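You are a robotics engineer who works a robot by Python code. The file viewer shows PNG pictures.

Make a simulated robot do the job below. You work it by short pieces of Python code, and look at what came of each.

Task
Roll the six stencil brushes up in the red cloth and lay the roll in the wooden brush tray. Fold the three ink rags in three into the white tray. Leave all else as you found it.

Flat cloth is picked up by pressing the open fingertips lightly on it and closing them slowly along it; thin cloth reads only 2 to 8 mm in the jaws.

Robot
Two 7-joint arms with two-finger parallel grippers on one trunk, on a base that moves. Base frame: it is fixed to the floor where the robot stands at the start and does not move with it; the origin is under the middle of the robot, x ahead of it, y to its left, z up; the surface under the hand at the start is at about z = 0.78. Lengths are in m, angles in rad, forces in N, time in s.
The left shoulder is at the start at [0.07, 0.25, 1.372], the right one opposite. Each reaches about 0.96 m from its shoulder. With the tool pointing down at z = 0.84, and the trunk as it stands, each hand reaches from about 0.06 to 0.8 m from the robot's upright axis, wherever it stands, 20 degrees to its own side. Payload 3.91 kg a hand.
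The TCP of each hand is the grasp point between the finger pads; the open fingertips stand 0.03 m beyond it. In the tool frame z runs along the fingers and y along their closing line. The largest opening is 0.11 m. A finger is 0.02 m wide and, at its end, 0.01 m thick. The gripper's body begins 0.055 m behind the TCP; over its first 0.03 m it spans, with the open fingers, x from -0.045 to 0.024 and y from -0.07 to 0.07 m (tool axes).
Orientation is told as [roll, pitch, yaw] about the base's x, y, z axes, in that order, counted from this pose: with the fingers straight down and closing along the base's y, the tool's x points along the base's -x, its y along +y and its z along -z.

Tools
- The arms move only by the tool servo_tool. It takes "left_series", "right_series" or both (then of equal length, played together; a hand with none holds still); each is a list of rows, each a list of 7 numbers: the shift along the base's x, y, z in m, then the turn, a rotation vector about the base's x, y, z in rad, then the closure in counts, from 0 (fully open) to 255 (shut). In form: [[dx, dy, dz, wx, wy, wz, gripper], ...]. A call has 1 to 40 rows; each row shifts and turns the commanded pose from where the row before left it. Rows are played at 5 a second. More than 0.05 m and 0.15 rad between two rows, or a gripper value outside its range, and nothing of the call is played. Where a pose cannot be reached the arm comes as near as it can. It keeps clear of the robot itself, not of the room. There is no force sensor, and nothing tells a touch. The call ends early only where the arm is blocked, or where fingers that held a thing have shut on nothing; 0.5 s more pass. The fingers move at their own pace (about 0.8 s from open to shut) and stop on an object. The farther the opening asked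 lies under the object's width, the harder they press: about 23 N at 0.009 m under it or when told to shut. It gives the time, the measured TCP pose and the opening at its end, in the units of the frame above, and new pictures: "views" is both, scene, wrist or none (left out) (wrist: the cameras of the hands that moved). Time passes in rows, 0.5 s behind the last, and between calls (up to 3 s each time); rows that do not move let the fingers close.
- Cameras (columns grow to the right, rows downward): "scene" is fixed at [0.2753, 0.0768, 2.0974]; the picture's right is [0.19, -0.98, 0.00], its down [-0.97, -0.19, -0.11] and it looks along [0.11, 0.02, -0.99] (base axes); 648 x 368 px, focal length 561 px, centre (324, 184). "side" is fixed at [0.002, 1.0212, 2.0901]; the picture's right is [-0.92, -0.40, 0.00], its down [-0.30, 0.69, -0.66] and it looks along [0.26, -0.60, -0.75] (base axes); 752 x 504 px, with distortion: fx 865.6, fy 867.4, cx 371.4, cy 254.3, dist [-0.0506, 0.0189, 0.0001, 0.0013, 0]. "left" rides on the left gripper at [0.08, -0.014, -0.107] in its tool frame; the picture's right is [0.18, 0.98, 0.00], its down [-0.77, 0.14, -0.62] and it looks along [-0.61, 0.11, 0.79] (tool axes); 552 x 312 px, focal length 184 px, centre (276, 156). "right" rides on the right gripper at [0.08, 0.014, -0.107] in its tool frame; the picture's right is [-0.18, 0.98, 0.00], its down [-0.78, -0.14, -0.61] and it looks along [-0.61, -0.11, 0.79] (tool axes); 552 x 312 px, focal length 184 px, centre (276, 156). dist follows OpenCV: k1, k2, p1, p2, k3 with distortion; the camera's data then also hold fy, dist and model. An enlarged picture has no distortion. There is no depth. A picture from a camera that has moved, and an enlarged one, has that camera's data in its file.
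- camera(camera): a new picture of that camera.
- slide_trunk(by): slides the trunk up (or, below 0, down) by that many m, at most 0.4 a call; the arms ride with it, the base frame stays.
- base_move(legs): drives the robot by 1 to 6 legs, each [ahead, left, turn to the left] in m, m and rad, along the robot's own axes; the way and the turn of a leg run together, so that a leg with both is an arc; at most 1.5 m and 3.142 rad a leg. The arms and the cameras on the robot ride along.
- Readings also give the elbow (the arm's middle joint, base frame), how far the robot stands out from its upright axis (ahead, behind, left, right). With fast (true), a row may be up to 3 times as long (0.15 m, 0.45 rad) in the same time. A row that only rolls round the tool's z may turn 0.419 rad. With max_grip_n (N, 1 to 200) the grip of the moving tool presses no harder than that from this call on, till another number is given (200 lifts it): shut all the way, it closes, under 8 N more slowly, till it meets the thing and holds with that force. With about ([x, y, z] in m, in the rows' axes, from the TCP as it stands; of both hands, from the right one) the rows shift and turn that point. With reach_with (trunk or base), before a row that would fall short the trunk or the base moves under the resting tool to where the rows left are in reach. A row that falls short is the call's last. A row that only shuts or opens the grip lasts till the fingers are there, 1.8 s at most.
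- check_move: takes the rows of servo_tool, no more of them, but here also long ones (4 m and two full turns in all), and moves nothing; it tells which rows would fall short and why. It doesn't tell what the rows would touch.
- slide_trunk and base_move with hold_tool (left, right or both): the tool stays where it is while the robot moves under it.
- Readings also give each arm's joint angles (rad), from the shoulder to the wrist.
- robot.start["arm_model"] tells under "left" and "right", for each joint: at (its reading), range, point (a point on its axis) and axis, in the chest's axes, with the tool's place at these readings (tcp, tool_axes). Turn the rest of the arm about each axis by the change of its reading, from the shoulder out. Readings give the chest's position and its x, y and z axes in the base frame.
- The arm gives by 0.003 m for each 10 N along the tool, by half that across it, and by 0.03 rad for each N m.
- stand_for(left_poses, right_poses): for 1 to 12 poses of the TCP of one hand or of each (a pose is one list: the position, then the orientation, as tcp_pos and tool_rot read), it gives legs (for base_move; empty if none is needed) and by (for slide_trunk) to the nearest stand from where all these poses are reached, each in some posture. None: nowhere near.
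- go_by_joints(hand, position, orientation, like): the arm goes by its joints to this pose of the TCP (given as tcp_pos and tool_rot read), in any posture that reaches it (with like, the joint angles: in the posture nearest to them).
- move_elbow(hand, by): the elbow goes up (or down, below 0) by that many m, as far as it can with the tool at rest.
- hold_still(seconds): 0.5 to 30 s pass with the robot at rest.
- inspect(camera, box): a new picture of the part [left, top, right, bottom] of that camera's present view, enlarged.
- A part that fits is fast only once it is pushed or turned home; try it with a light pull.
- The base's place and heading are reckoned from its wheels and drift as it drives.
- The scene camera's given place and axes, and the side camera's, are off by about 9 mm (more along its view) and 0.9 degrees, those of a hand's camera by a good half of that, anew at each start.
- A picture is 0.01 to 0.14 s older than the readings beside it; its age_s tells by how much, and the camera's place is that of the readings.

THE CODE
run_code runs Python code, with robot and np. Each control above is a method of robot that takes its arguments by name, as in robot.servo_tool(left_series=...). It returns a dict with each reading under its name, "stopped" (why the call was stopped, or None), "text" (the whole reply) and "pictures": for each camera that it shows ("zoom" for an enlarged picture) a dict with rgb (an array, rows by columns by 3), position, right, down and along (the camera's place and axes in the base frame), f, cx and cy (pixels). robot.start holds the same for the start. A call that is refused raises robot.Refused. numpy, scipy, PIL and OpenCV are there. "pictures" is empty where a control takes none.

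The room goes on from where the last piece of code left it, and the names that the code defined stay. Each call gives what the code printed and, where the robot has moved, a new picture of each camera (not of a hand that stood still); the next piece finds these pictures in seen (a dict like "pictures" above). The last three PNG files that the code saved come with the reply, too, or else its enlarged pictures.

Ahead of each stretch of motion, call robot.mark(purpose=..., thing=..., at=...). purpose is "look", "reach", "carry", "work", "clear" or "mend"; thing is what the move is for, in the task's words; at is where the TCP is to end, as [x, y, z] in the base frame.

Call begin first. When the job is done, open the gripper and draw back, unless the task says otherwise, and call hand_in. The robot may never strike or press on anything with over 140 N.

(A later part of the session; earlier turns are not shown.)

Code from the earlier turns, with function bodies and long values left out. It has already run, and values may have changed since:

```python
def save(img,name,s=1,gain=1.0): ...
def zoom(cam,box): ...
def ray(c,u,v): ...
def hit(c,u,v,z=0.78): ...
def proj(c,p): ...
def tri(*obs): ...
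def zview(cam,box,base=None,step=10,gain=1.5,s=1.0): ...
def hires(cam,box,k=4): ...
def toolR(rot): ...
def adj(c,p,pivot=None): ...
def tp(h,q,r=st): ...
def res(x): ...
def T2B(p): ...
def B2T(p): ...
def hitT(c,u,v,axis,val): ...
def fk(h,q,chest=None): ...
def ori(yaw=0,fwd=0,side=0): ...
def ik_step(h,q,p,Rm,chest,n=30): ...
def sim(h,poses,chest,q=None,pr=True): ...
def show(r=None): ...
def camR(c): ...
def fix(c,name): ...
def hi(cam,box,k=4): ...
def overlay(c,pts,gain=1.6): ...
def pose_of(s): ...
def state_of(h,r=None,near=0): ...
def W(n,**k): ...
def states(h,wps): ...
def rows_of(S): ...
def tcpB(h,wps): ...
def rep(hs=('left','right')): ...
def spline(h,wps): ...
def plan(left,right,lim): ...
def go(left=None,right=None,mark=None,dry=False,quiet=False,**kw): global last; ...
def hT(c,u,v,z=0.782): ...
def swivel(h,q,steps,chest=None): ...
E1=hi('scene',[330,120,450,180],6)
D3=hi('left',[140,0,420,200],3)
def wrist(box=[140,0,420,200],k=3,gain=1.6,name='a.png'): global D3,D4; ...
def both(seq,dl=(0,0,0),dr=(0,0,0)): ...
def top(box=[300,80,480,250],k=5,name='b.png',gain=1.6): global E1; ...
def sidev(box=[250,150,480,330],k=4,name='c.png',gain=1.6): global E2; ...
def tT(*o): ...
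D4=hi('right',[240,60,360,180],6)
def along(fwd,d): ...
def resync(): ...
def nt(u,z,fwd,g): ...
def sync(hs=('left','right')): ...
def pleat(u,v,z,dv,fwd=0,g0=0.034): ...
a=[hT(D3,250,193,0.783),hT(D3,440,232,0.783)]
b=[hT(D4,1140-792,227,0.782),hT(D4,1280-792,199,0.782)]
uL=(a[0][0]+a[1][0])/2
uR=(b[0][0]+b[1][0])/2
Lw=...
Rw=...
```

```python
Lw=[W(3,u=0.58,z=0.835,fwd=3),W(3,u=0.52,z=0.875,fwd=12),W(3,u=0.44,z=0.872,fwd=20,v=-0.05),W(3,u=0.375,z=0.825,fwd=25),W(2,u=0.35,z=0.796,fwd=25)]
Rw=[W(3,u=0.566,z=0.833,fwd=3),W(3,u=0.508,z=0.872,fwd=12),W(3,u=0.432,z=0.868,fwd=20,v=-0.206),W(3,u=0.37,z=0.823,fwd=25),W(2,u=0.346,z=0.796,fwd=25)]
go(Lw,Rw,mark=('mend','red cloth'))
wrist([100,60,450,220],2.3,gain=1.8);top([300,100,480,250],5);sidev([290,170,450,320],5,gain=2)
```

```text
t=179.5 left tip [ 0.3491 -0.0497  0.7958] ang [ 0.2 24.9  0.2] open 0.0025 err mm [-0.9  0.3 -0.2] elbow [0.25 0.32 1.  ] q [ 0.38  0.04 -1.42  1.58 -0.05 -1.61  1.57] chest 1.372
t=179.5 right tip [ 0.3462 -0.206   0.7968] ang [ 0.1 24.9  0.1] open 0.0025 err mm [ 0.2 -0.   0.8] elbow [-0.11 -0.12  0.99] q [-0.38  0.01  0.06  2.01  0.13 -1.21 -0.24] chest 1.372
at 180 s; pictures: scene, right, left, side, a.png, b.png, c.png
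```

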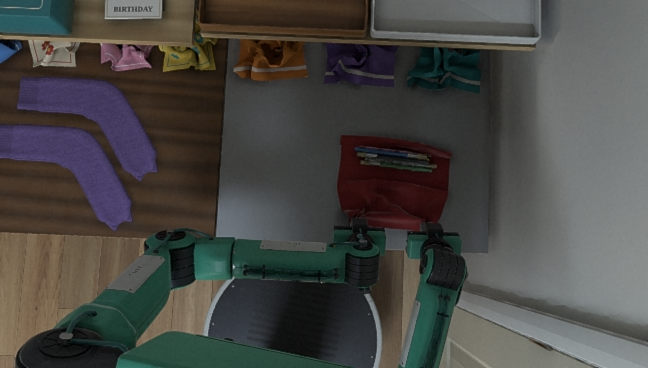

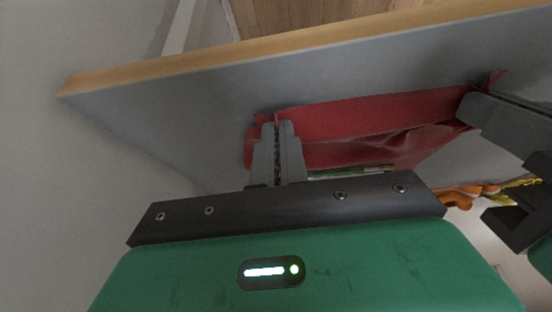

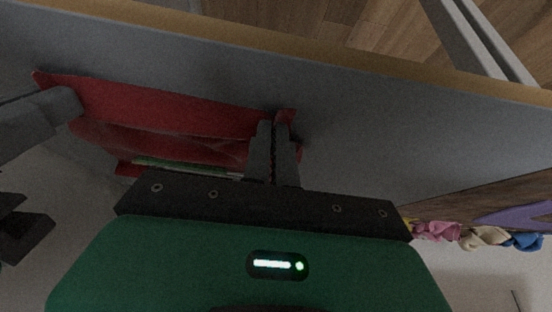

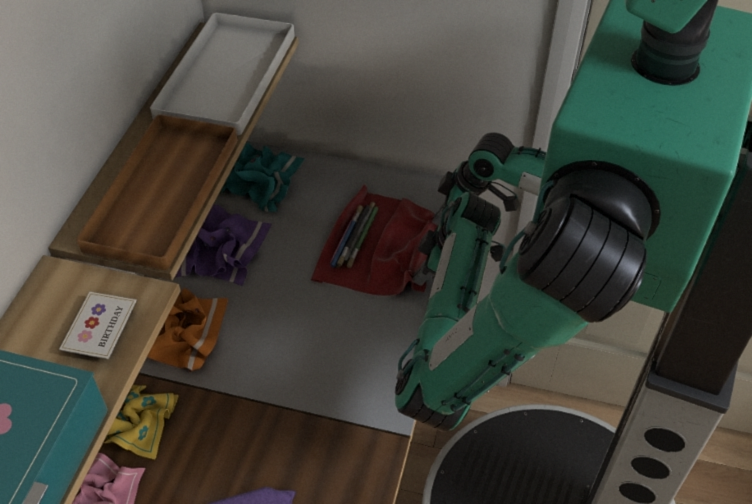

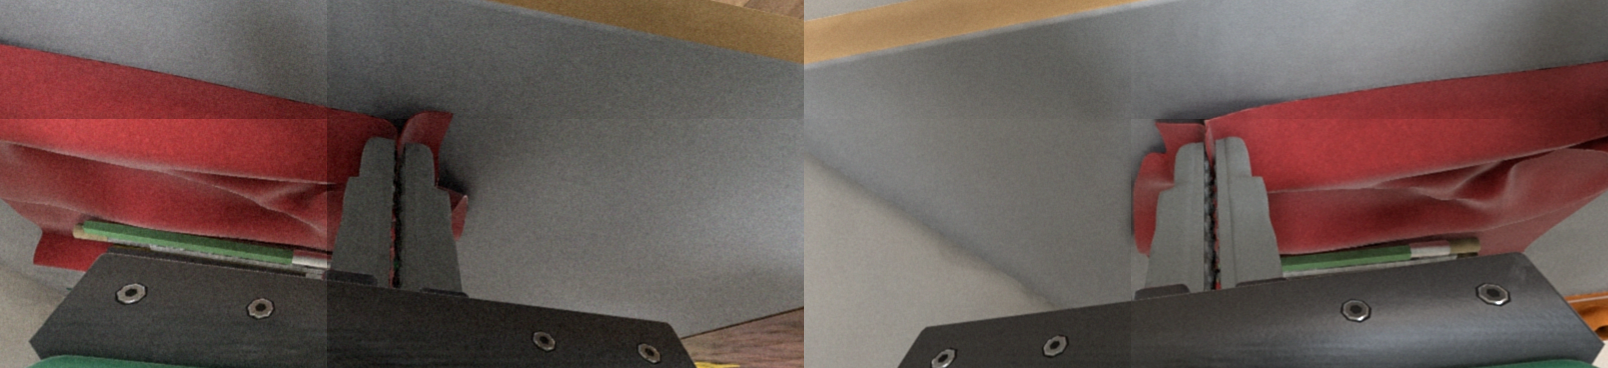

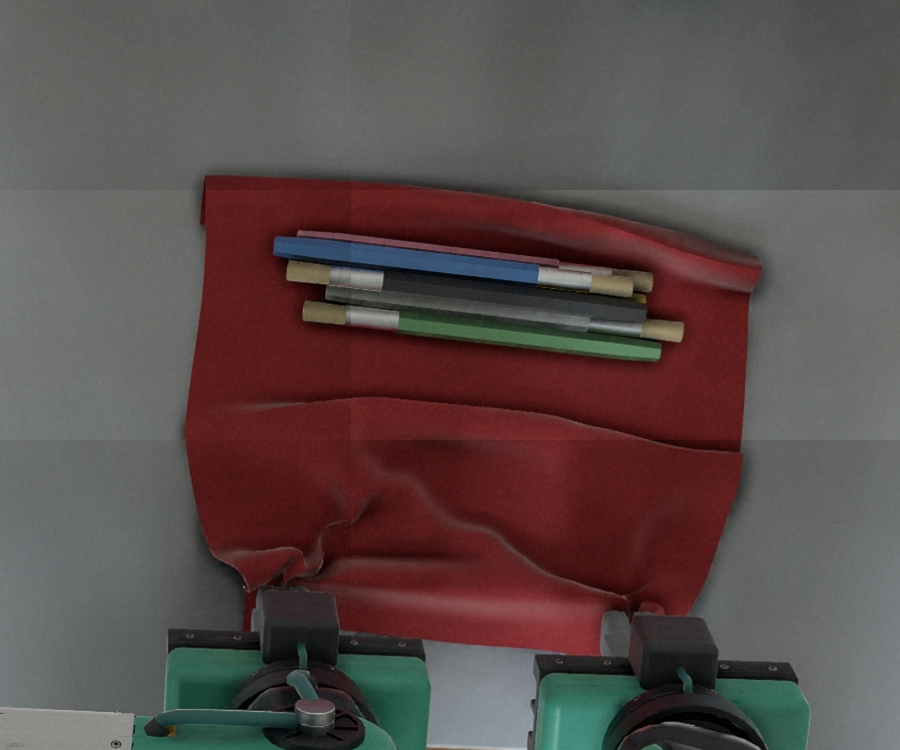

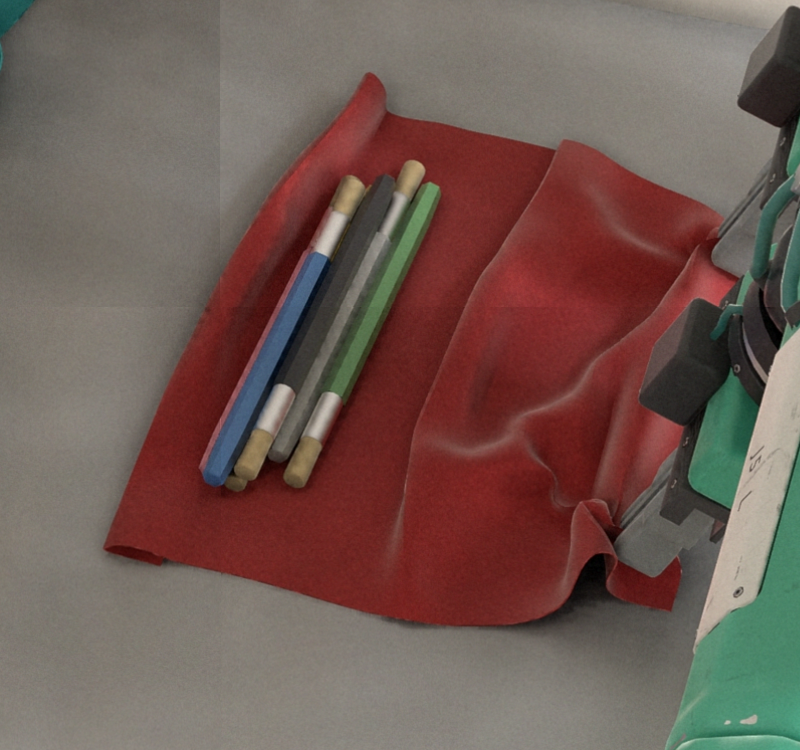

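```python
Lw=[W(9,u=0.252,z=0.80,v=-0.048)]
Rw=[W(9,u=0.262,z=0.80,v=-0.212)]
go(Lw,Rw,mark=('mend','red cloth'))
top([300,120,480,270],5);sidev([320,170,480,330],5,gain=2)
```

```text
t=181.7 left tip [ 0.2516 -0.0481  0.8003] ang [ 0.1 24.9  0.1] open 0.003 err mm [-0.4 -0.1  0.3] elbow [0.2  0.32 0.99] q [ 0.26  0.01 -1.52  1.66 -0.17 -1.71  1.66] chest 1.3722
t=181.7 right tip [ 0.2626 -0.2119  0.8008] ang [ 0.1 24.9  0.2] open 0.0025 err mm [0.6 0.1 0.8] elbow [-0.19 -0.12  1.03] q [-0.6   0.03  0.11  2.14  0.2  -1.12 -0.28] chest 1.3722
at 182 s; pictures: scene, right, left, side, b.png, c.png
```

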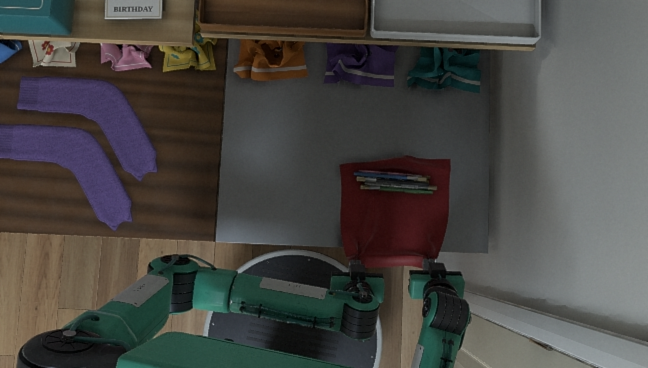

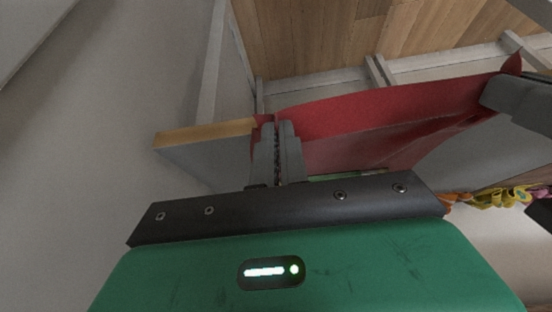

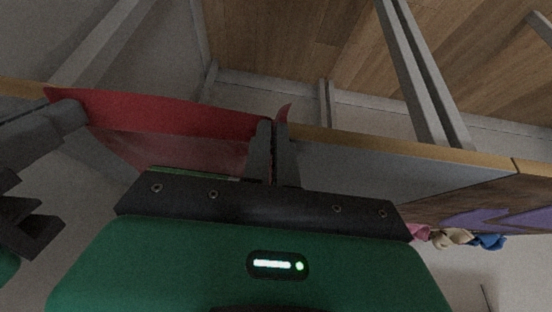

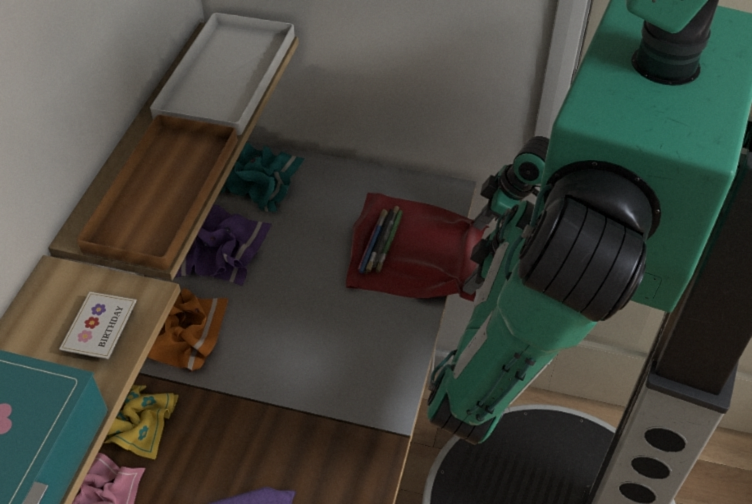

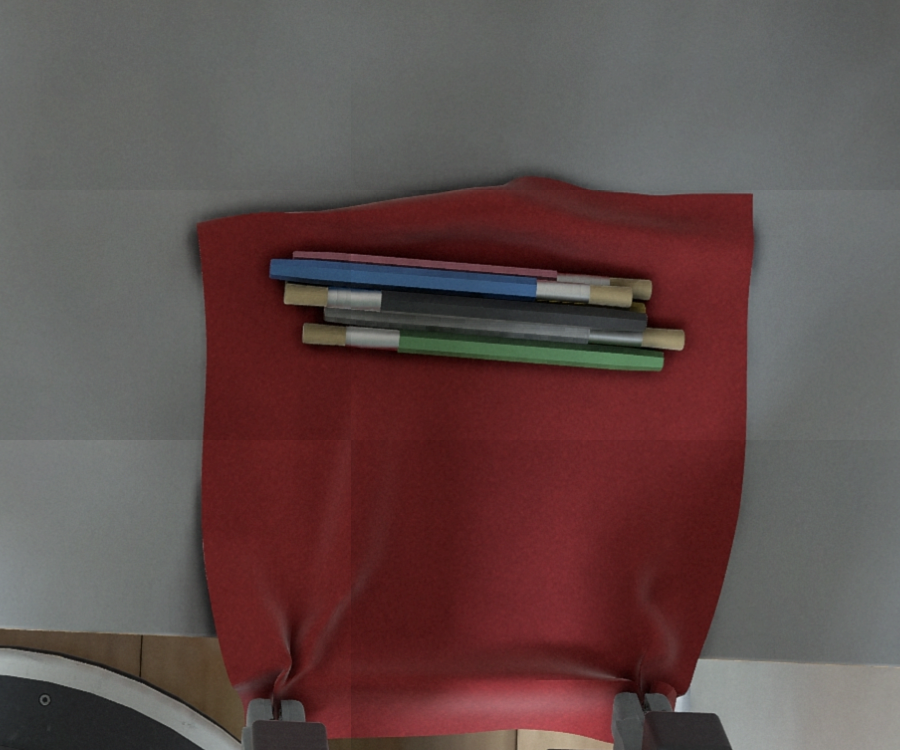

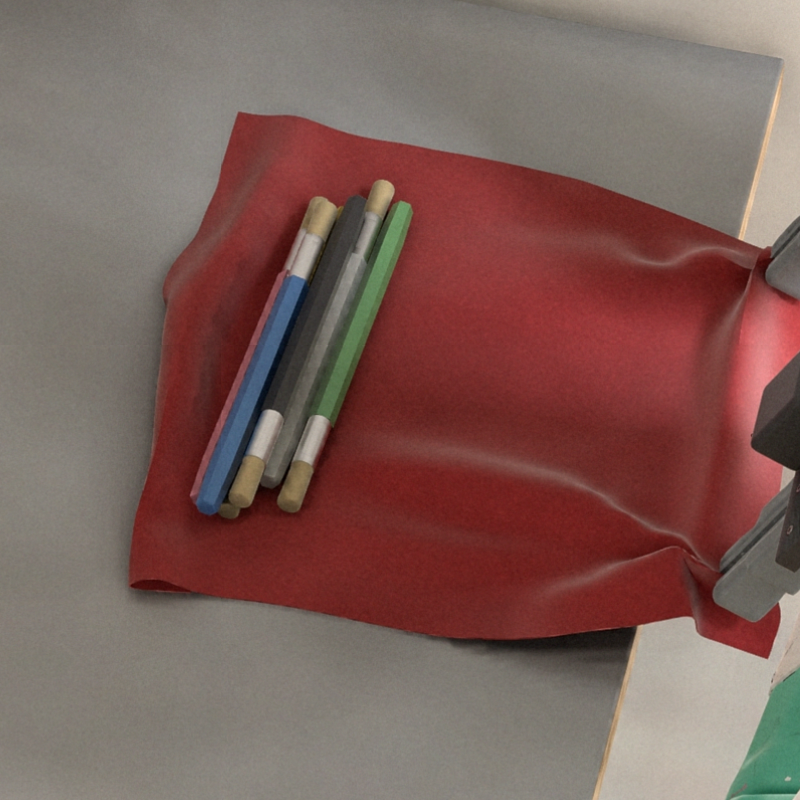

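```python
for n,uv in dict(cL=(198,224),fL=(270,213),cR=(752,194),eR=(690,195),blueE=(270,268),pinkL=(295,255),pinkR=(650,288)).items(): print(n,hT(E1,*uv,0.785))
Lw=[W(1,g=0.03),W(3,z=0.84,du=0.005),W(6,u=0.46,v=-0.024,z=0.835,fwd=3,g=0.028),W(2,u=0.484,z=0.815,fwd=0)]
Rw=[W(1,g=0.03),W(3,z=0.84,du=0.005),W(6,u=0.475,v=-0.245,z=0.835,fwd=3,g=0.028),W(2,u=0.503,z=0.815,fwd=0)]
go(Lw,Rw,mark=('mend','red cloth'))
wrist([160,20,400,190],3.3,gain=1.8);top([300,120,480,270],5)
```

```text
cL [ 0.4831 -0.0046  0.785 ]
fL [ 0.4896 -0.0384  0.785 ]
cR [ 0.5071 -0.2656  0.785 ]
eR [ 0.5055 -0.2364  0.785 ]
blueE [ 0.4634 -0.0392  0.785 ]
pinkL [ 0.47   -0.0508  0.785 ]
pinkR [ 0.4605 -0.2181  0.785 ]
t=185.1 left tip [ 0.4839 -0.0236  0.815 ] ang [ 0.1 -0.1 -0.1] open 0.03 err mm [-0.1  0.4  0. ] elbow [0.32 0.31 1.04] q [ 0.56  0.04 -1.04  1.34  0.49 -1.61  1.15] chest 1.3718
t=185.1 right tip [ 0.5031 -0.2447  0.8155] ang [-0.2 -0.2 -0.1] open 0.0275 err mm [0.1 0.3 0.5] elbow [ 0.14 -0.19  0.99] q [ 0.26  0.06 -0.02  1.48  0.06 -1.75 -0.15] chest 1.3718
at 185 s; pictures: scene, right, left, side, a.png, b.png
```

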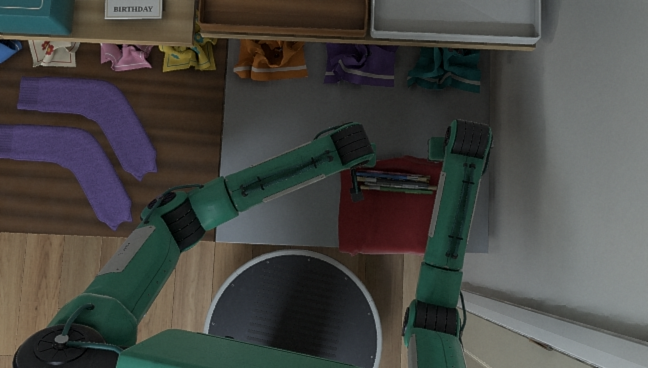

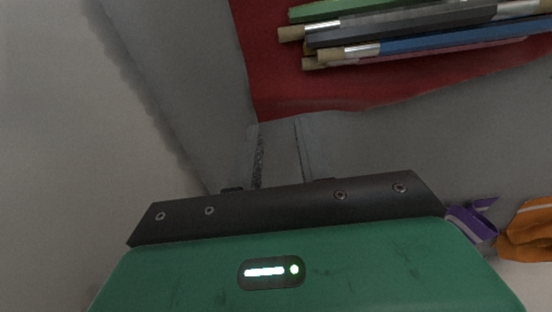

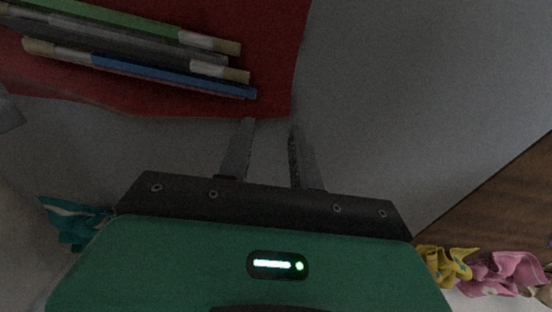

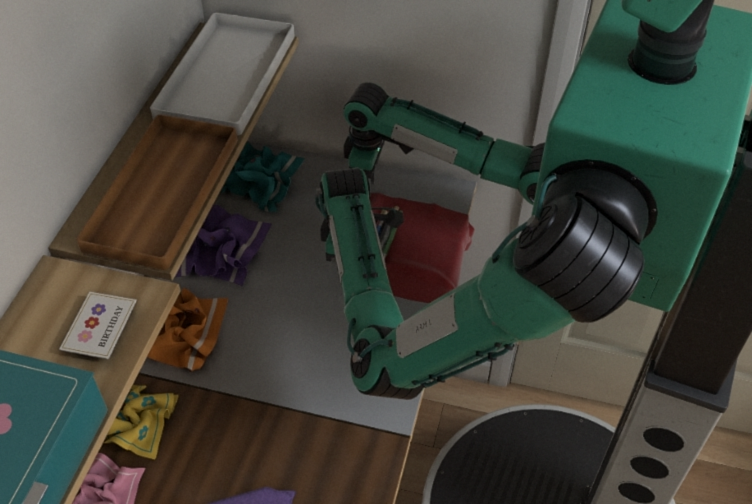

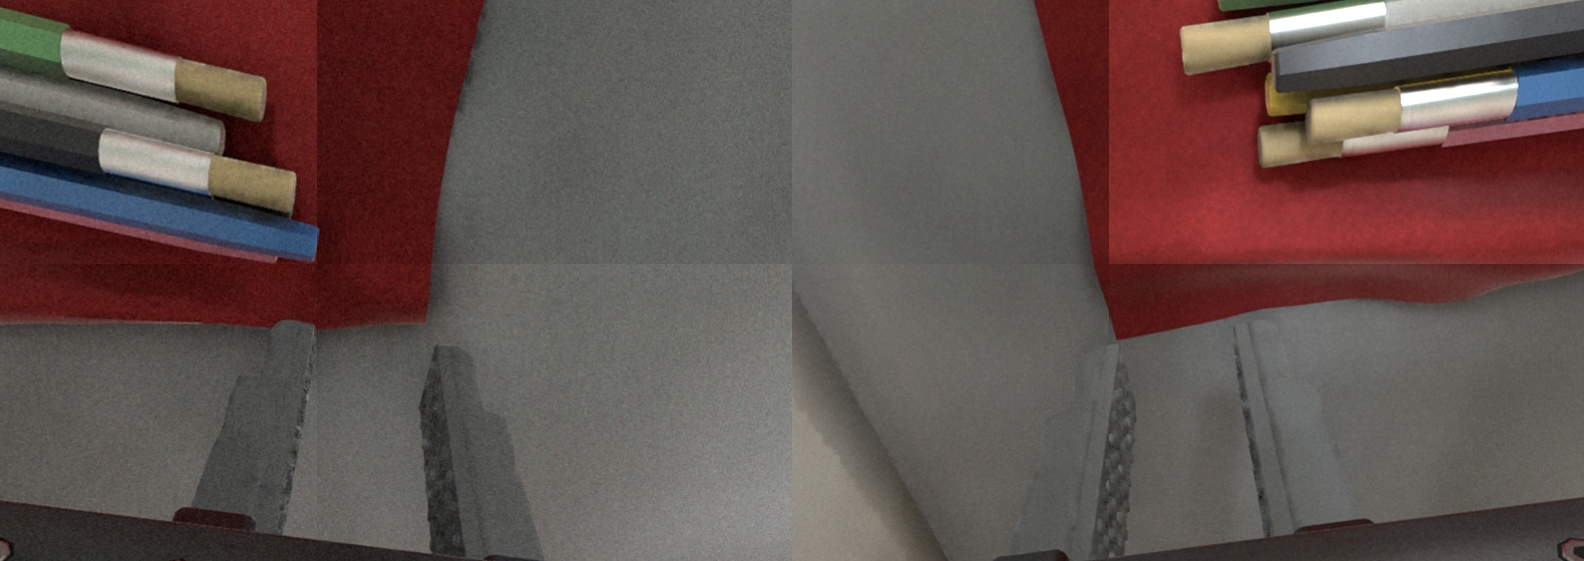

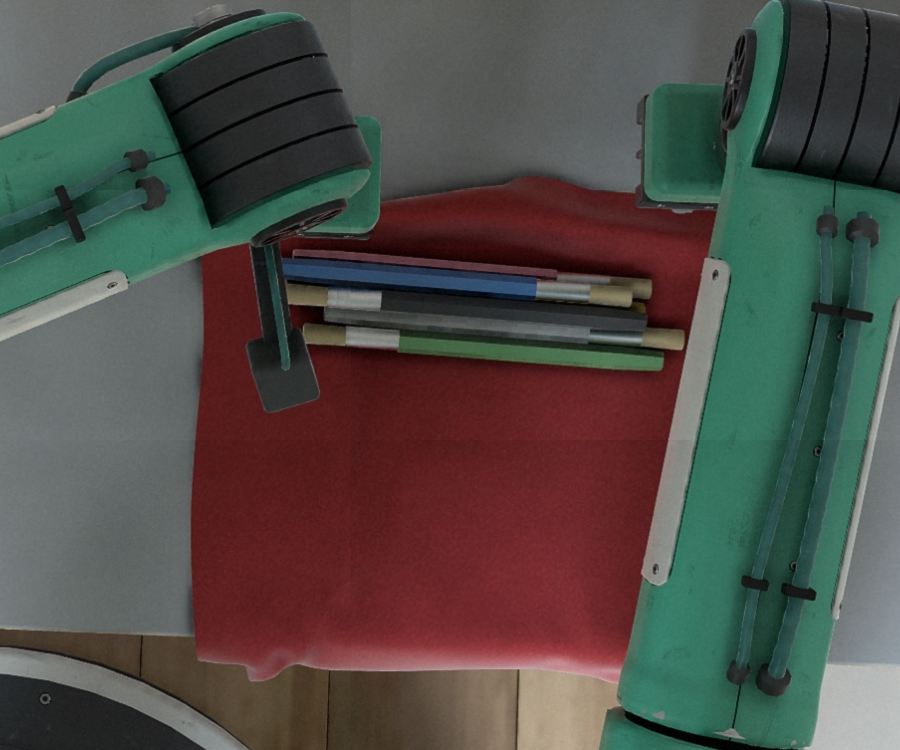

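```python
wrist([160,20,400,190],3.3,1.6);top([300,80,480,250],5);sidev([250,150,480,330],4)
rep()
```

```text
t=185.1 left tip [ 0.4839 -0.0236  0.815 ] ang [ 0.1 -0.1 -0.1] open 0.03 err mm [-0.1  0.4  0. ] elbow [0.32 0.31 1.04] q [ 0.56  0.04 -1.04  1.34  0.49 -1.61  1.15] chest 1.3718
t=185.1 right tip [ 0.5031 -0.2447  0.8155] ang [-0.2 -0.2 -0.1] open 0.0275 err mm [0.1 0.3 0.5] elbow [ 0.14 -0.19  0.99] q [ 0.26  0.06 -0.02  1.48  0.06 -1.75 -0.15] chest 1.3718
at 185 s; pictures: a.png, b.png, c.png
```

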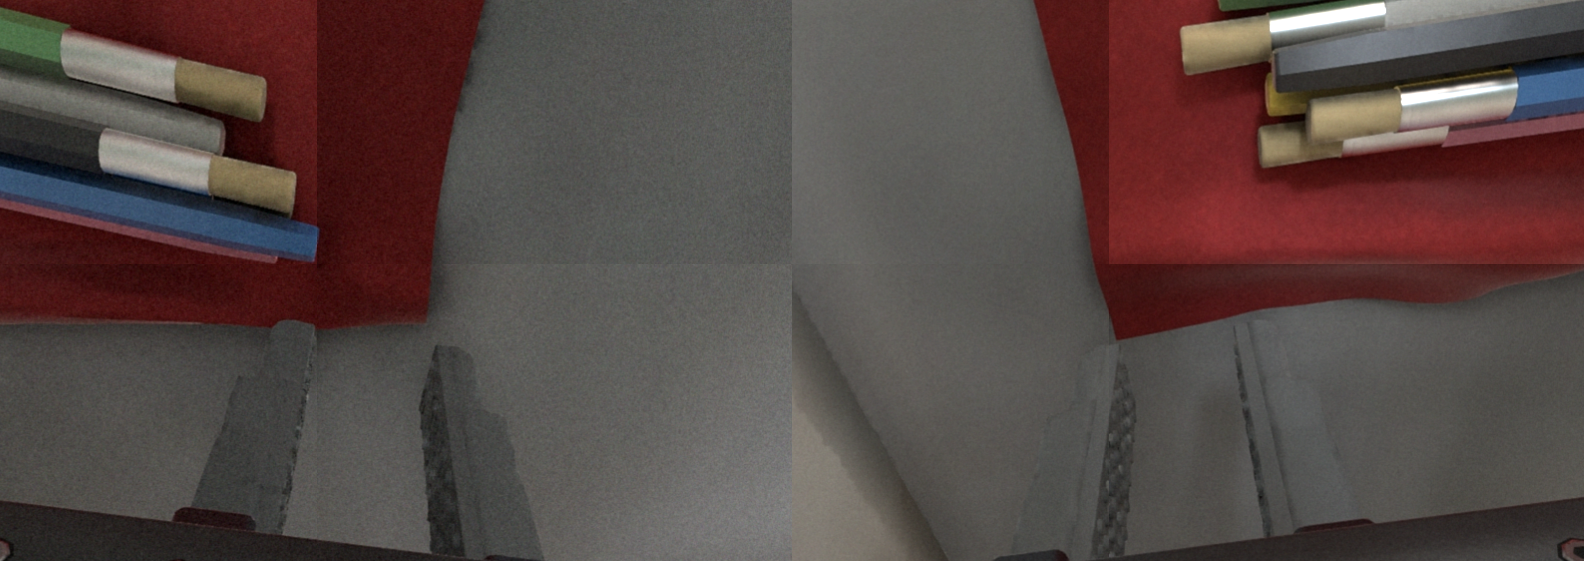

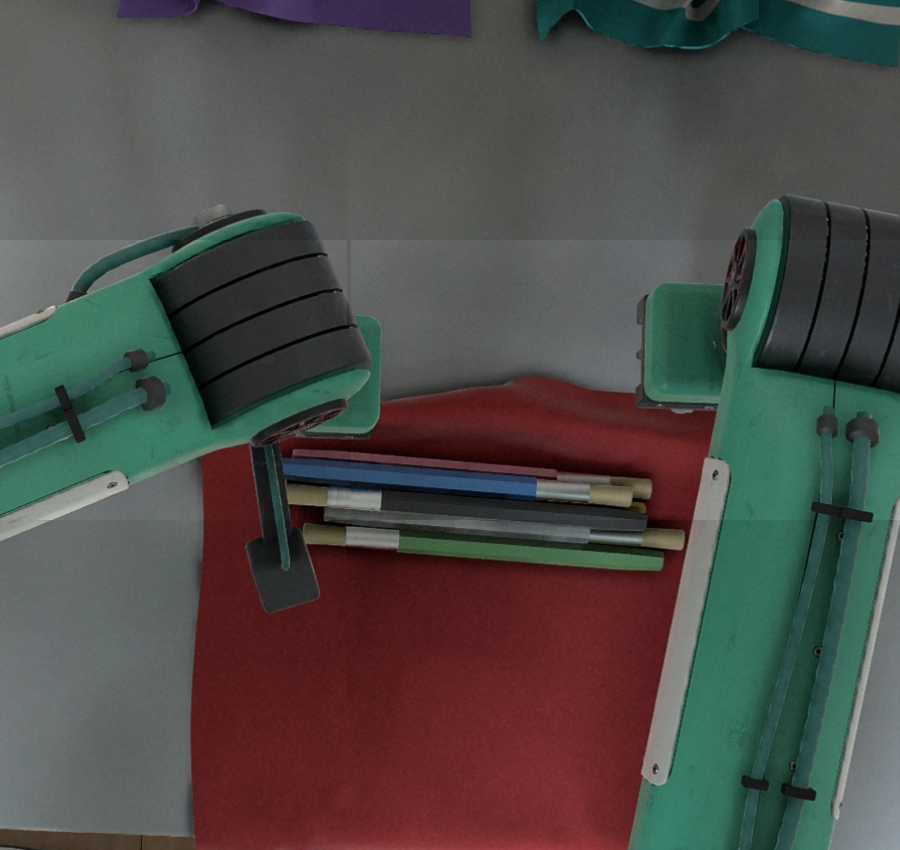

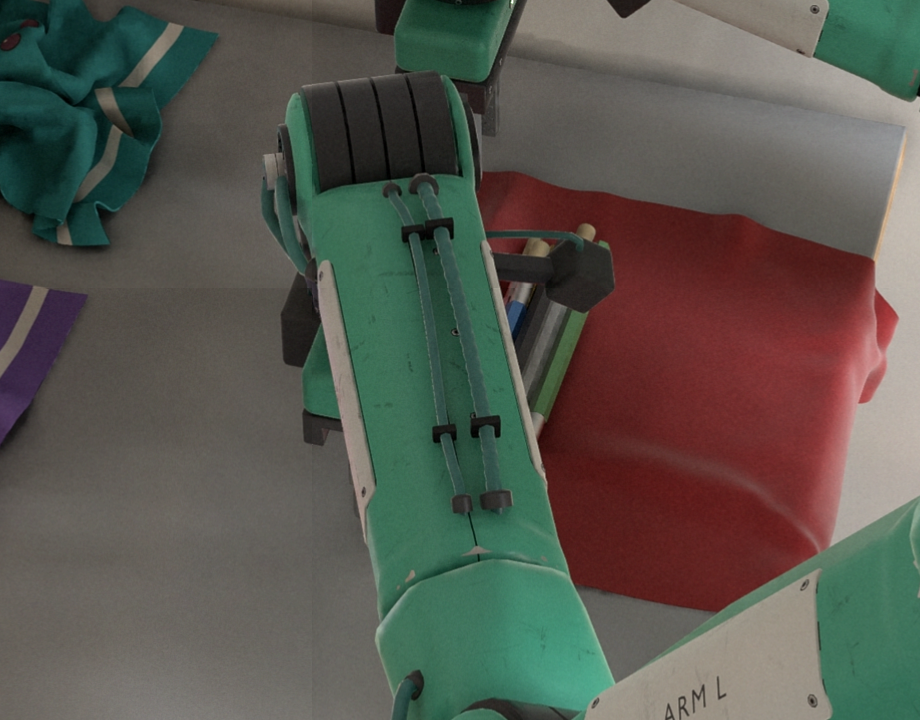

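```python
for p in [(427,323),(310,328),(200,324),(50,322),(432,260),(445,150)]:
    print('L',p,hT(D3,*p,0.784))
for p in [(318,245),(275,260)]: print('L brush',hT(D3,*p,0.798),hT(D3,*p,0.788))
for p in [(1117,340),(1240,321),(1350,298),(1450,302),(1580,270),(1093,250),(1070,140)]:
    print('R',p,hT(D4,p[0]-792,p[1],0.782))
for p in [(1260,165),(1310,140)]: print('R brush',hT(D4,p[0]-792,p[1],0.788),hT(D4,p[0]-792,p[1],0.798))
# finger tips
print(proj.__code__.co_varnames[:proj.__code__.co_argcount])
for p in [(385,401),(510,382),(540,376),(600,388),(640,392),(205,455),(195,660),(200,830)]: print('S',p,hT(E1,*p,0.783))
for p in [(320,452),(652,485),(280,468),(633,495),(303,535),(663,562),(685,540)]: print('B',p,hT(E1,*p,0.79))
```

```text
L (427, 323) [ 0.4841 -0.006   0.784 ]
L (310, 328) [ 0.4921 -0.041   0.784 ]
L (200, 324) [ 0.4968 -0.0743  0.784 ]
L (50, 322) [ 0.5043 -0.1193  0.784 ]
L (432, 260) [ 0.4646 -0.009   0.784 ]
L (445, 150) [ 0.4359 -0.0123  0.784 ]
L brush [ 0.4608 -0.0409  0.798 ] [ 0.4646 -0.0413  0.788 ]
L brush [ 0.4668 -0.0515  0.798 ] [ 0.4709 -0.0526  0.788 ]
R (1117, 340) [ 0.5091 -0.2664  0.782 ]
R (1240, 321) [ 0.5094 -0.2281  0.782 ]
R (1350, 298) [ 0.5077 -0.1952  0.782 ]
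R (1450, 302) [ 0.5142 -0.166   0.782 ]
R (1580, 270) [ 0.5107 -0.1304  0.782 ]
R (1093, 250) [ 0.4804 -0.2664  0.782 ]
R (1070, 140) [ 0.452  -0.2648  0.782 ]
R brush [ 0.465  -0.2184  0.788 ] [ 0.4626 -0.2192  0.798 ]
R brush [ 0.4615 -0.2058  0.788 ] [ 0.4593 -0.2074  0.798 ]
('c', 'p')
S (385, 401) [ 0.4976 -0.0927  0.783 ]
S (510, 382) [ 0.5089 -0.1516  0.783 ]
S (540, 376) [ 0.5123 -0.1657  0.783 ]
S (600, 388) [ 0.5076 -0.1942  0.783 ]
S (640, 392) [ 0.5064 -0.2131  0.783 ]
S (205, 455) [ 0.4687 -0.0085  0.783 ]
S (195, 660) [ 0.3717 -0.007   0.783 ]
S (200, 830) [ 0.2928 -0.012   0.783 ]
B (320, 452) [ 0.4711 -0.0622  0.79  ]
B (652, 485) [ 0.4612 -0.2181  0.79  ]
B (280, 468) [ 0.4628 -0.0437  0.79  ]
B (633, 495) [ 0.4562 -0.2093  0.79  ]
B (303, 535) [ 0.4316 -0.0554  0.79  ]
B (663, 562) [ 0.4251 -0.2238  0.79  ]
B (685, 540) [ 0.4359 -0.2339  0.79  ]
at 185 s; pictures: none, as the robot has not moved
```

```python
sync()
L=[W(2,u=0.4855,v=-0.0235,z=0.790),W(2,z=0.7808),W(6,dv=-0.008,g=0.008,dz=0.0003),W(1,g=0)]
R=[W(2,u=0.505,v=-0.2495,z=0.788),W(2,z=0.7795),W(6,dv=0.008,g=0.008,dz=0.0003),W(1,g=0)]
go(left=L,right=R,mark=('reach','red cloth'))
wrist([160,20,400,190],3.3,1.6)
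```

```text
t=193.2 left tip [ 0.485  -0.0315  0.7835] ang [-0.1  0.2 -0.2] open 0.002 err mm [-0.5  0.   2.4] elbow [0.31 0.3  1.04] q [ 0.55  0.   -1.05  1.24  0.47 -1.53  1.13] chest 1.3721
t=193.2 right tip [ 0.5049 -0.2414  0.7816] ang [-0.2  0.   0.2] open 0.0 err mm [-0.1  0.1  1.8] elbow [ 0.14 -0.18  0.99] q [ 0.26  0.05 -0.02  1.4   0.06 -1.65 -0.15] chest 1.3721
at 193 s; pictures: scene, right, left, side, a.png
```

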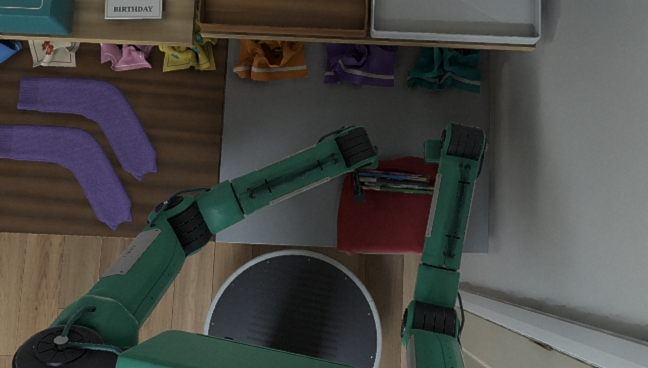

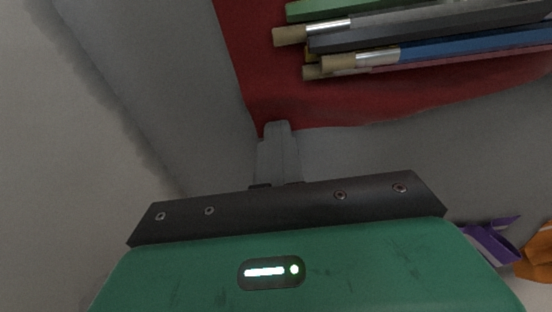

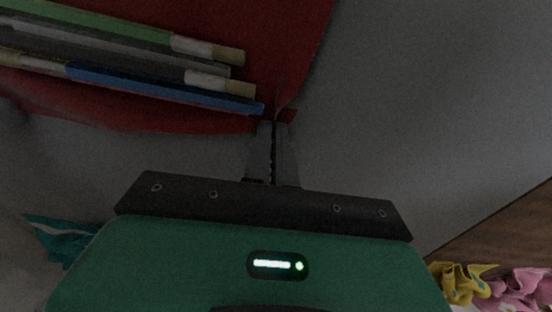

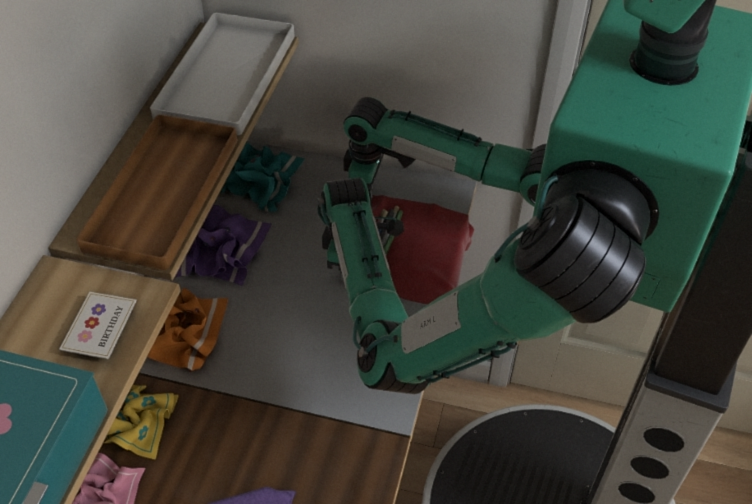

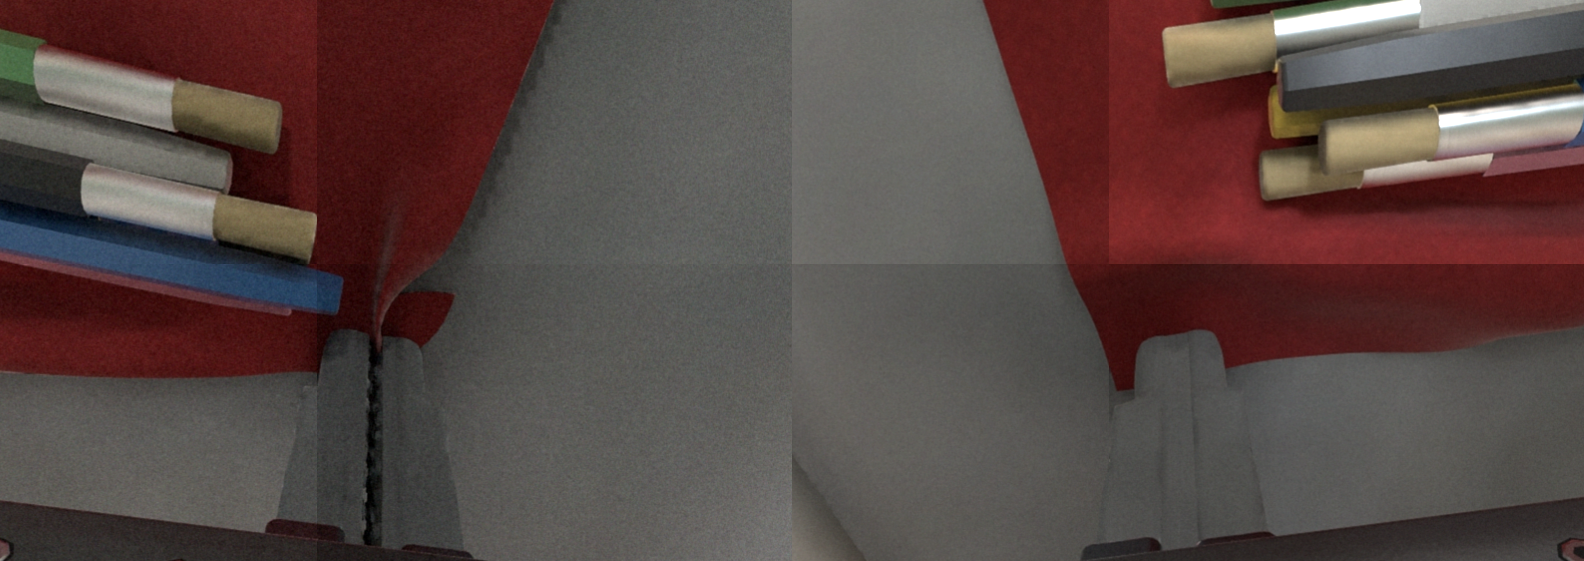

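```python
for p in [(1115,390),(1135,388),(1228,367),(1350,352),(1450,350),(1100,335),(1070,265),(1040,170)]:
    print('R',p,hT(D4,p[0]-792,p[1],0.782))
for p in [(1137,345),(1222,340),(1190,332)]: print('tip',hT(D4,p[0]-792,p[1],0.782))
for p in [(453,293),(400,293),(425,345),(378,345),(450,245),(318,373),(150,378)]: print('L',p,hT(D3,*p,0.783))
A=hi('right',[230,90,330,160],6);B=hi('left',[230,80,330,150],6)
save(np.hstack([B['rgb'],A['rgb']]),'b.png',1,1.8)
```

```text
R (1115, 390) [ 0.508 -0.26   0.782]
R (1135, 388) [ 0.5084 -0.2547  0.782 ]
R (1228, 367) [ 0.5064 -0.2299  0.782 ]
R (1350, 352) [ 0.5076 -0.1992  0.782 ]
R (1450, 350) [ 0.5115 -0.1745  0.782 ]
R (1100, 335) [ 0.4918 -0.2598  0.782 ]
R (1070, 265) [ 0.4733 -0.2621  0.782 ]
R (1040, 170) [ 0.4526 -0.2625  0.782 ]
tip [ 0.4961 -0.2515  0.782 ]
tip [ 0.4985 -0.2304  0.782 ]
tip [ 0.495  -0.2379  0.782 ]
L (453, 293) [ 0.4616 -0.0147  0.783 ]
L (400, 293) [ 0.4639 -0.0273  0.783 ]
L (425, 345) [ 0.4767 -0.0183  0.783 ]
L (378, 345) [ 0.4788 -0.0301  0.783 ]
L (450, 245) [ 0.4504 -0.0182  0.783 ]
L (318, 373) [ 0.4899 -0.0444  0.783 ]
L (150, 378) [ 0.4994 -0.0885  0.783 ]
at 193 s; pictures: b.png
```

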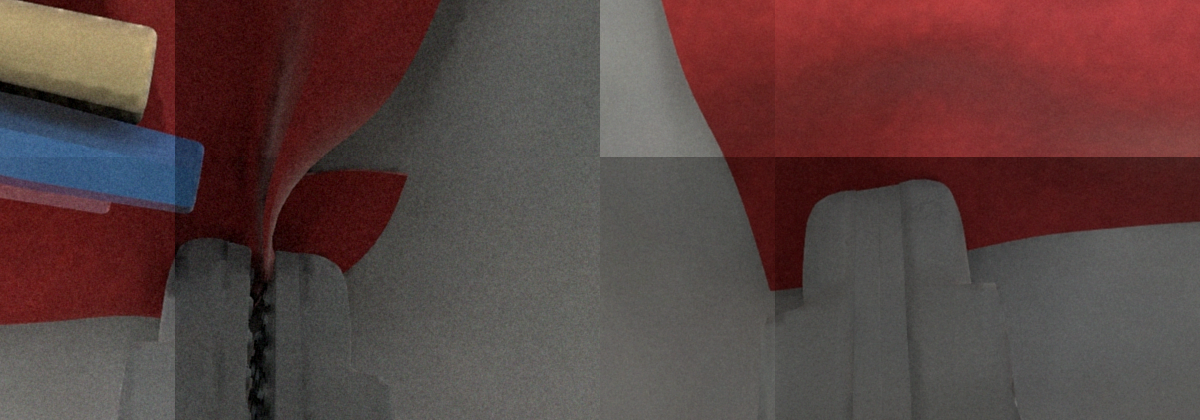

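```python
R=[W(1,z=0.787),W(3,u=0.500,v=-0.2365,z=0.788,g=0.034),W(1,z=0.787),W(2,z=0.7788),W(6,dv=0.003,g=0.008,dz=0.0003),W(1,g=0)]
go(right=R,mark=('mend','red cloth'))
A=hi('right',[200,50,380,170],5);save(A['rgb'],'b.png',1,1.8)
```

```text
t=201.9 right tip [ 0.5006 -0.2323  0.7815] ang [-0.1 -0.1  0.3] open 0.002 err mm [0.6 1.2 2.4] elbow [ 0.13 -0.18  0.99] q [ 0.25  0.04 -0.03  1.41  0.06 -1.66 -0.14] chest 1.3721
at 202 s; pictures: scene, right, side, b.png
```

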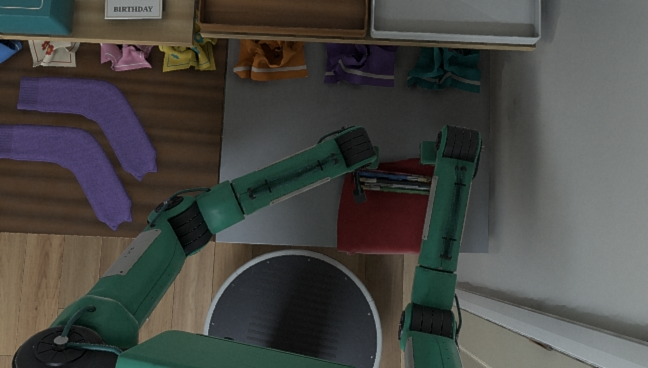

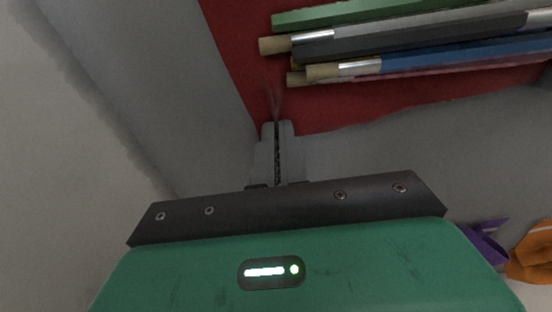

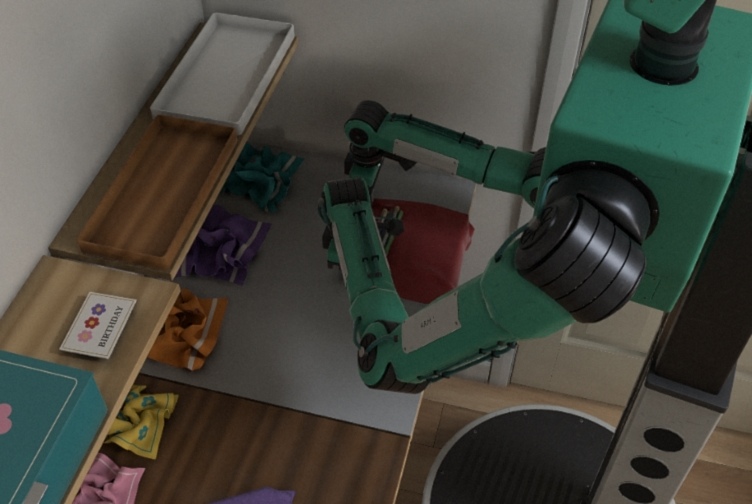

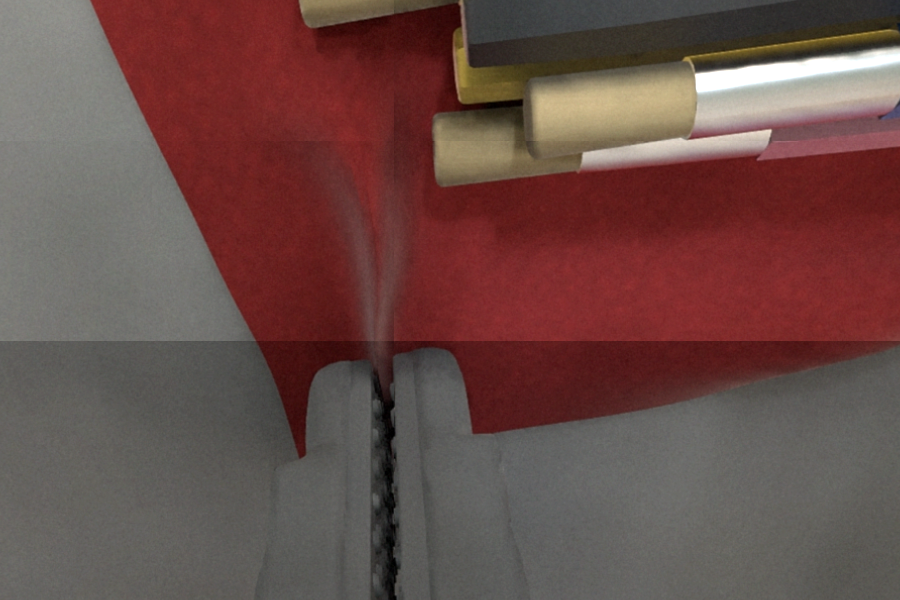

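```python
L=[W(2,z=0.786,du=0.002),W(12,u=0.596,z=0.7875,fwd=14)]
R=[W(2,z=0.785,du=0.002),W(12,u=0.613,z=0.7865,fwd=14)]
go(left=L,right=R,mark=('work','red cloth'))
wrist([120,0,440,190],2.5,1.6);top([300,50,480,260],4.5);sidev([250,150,480,330],4)
```

```text
t=205.2 left tip [ 0.5951 -0.0333  0.7877] ang [-0.1 13.9 -0. ] open 0.002 err mm [-0.9 -1.8  0.2] elbow [0.35 0.28 1.07] q [ 0.67 -0.03 -1.07  1.04  0.35 -1.33  1.09] chest 1.3721
t=205.2 right tip [ 0.6133 -0.2329  0.786 ] ang [-0.2 13.7  0.2] open 0.002 err mm [ 0.3  0.6 -0.5] elbow [ 0.19 -0.18  1.01] q [ 0.4   0.02 -0.03  1.19  0.07 -1.36 -0.15] chest 1.3721
at 205 s; pictures: scene, right, left, side, a.png, b.png, c.png
```

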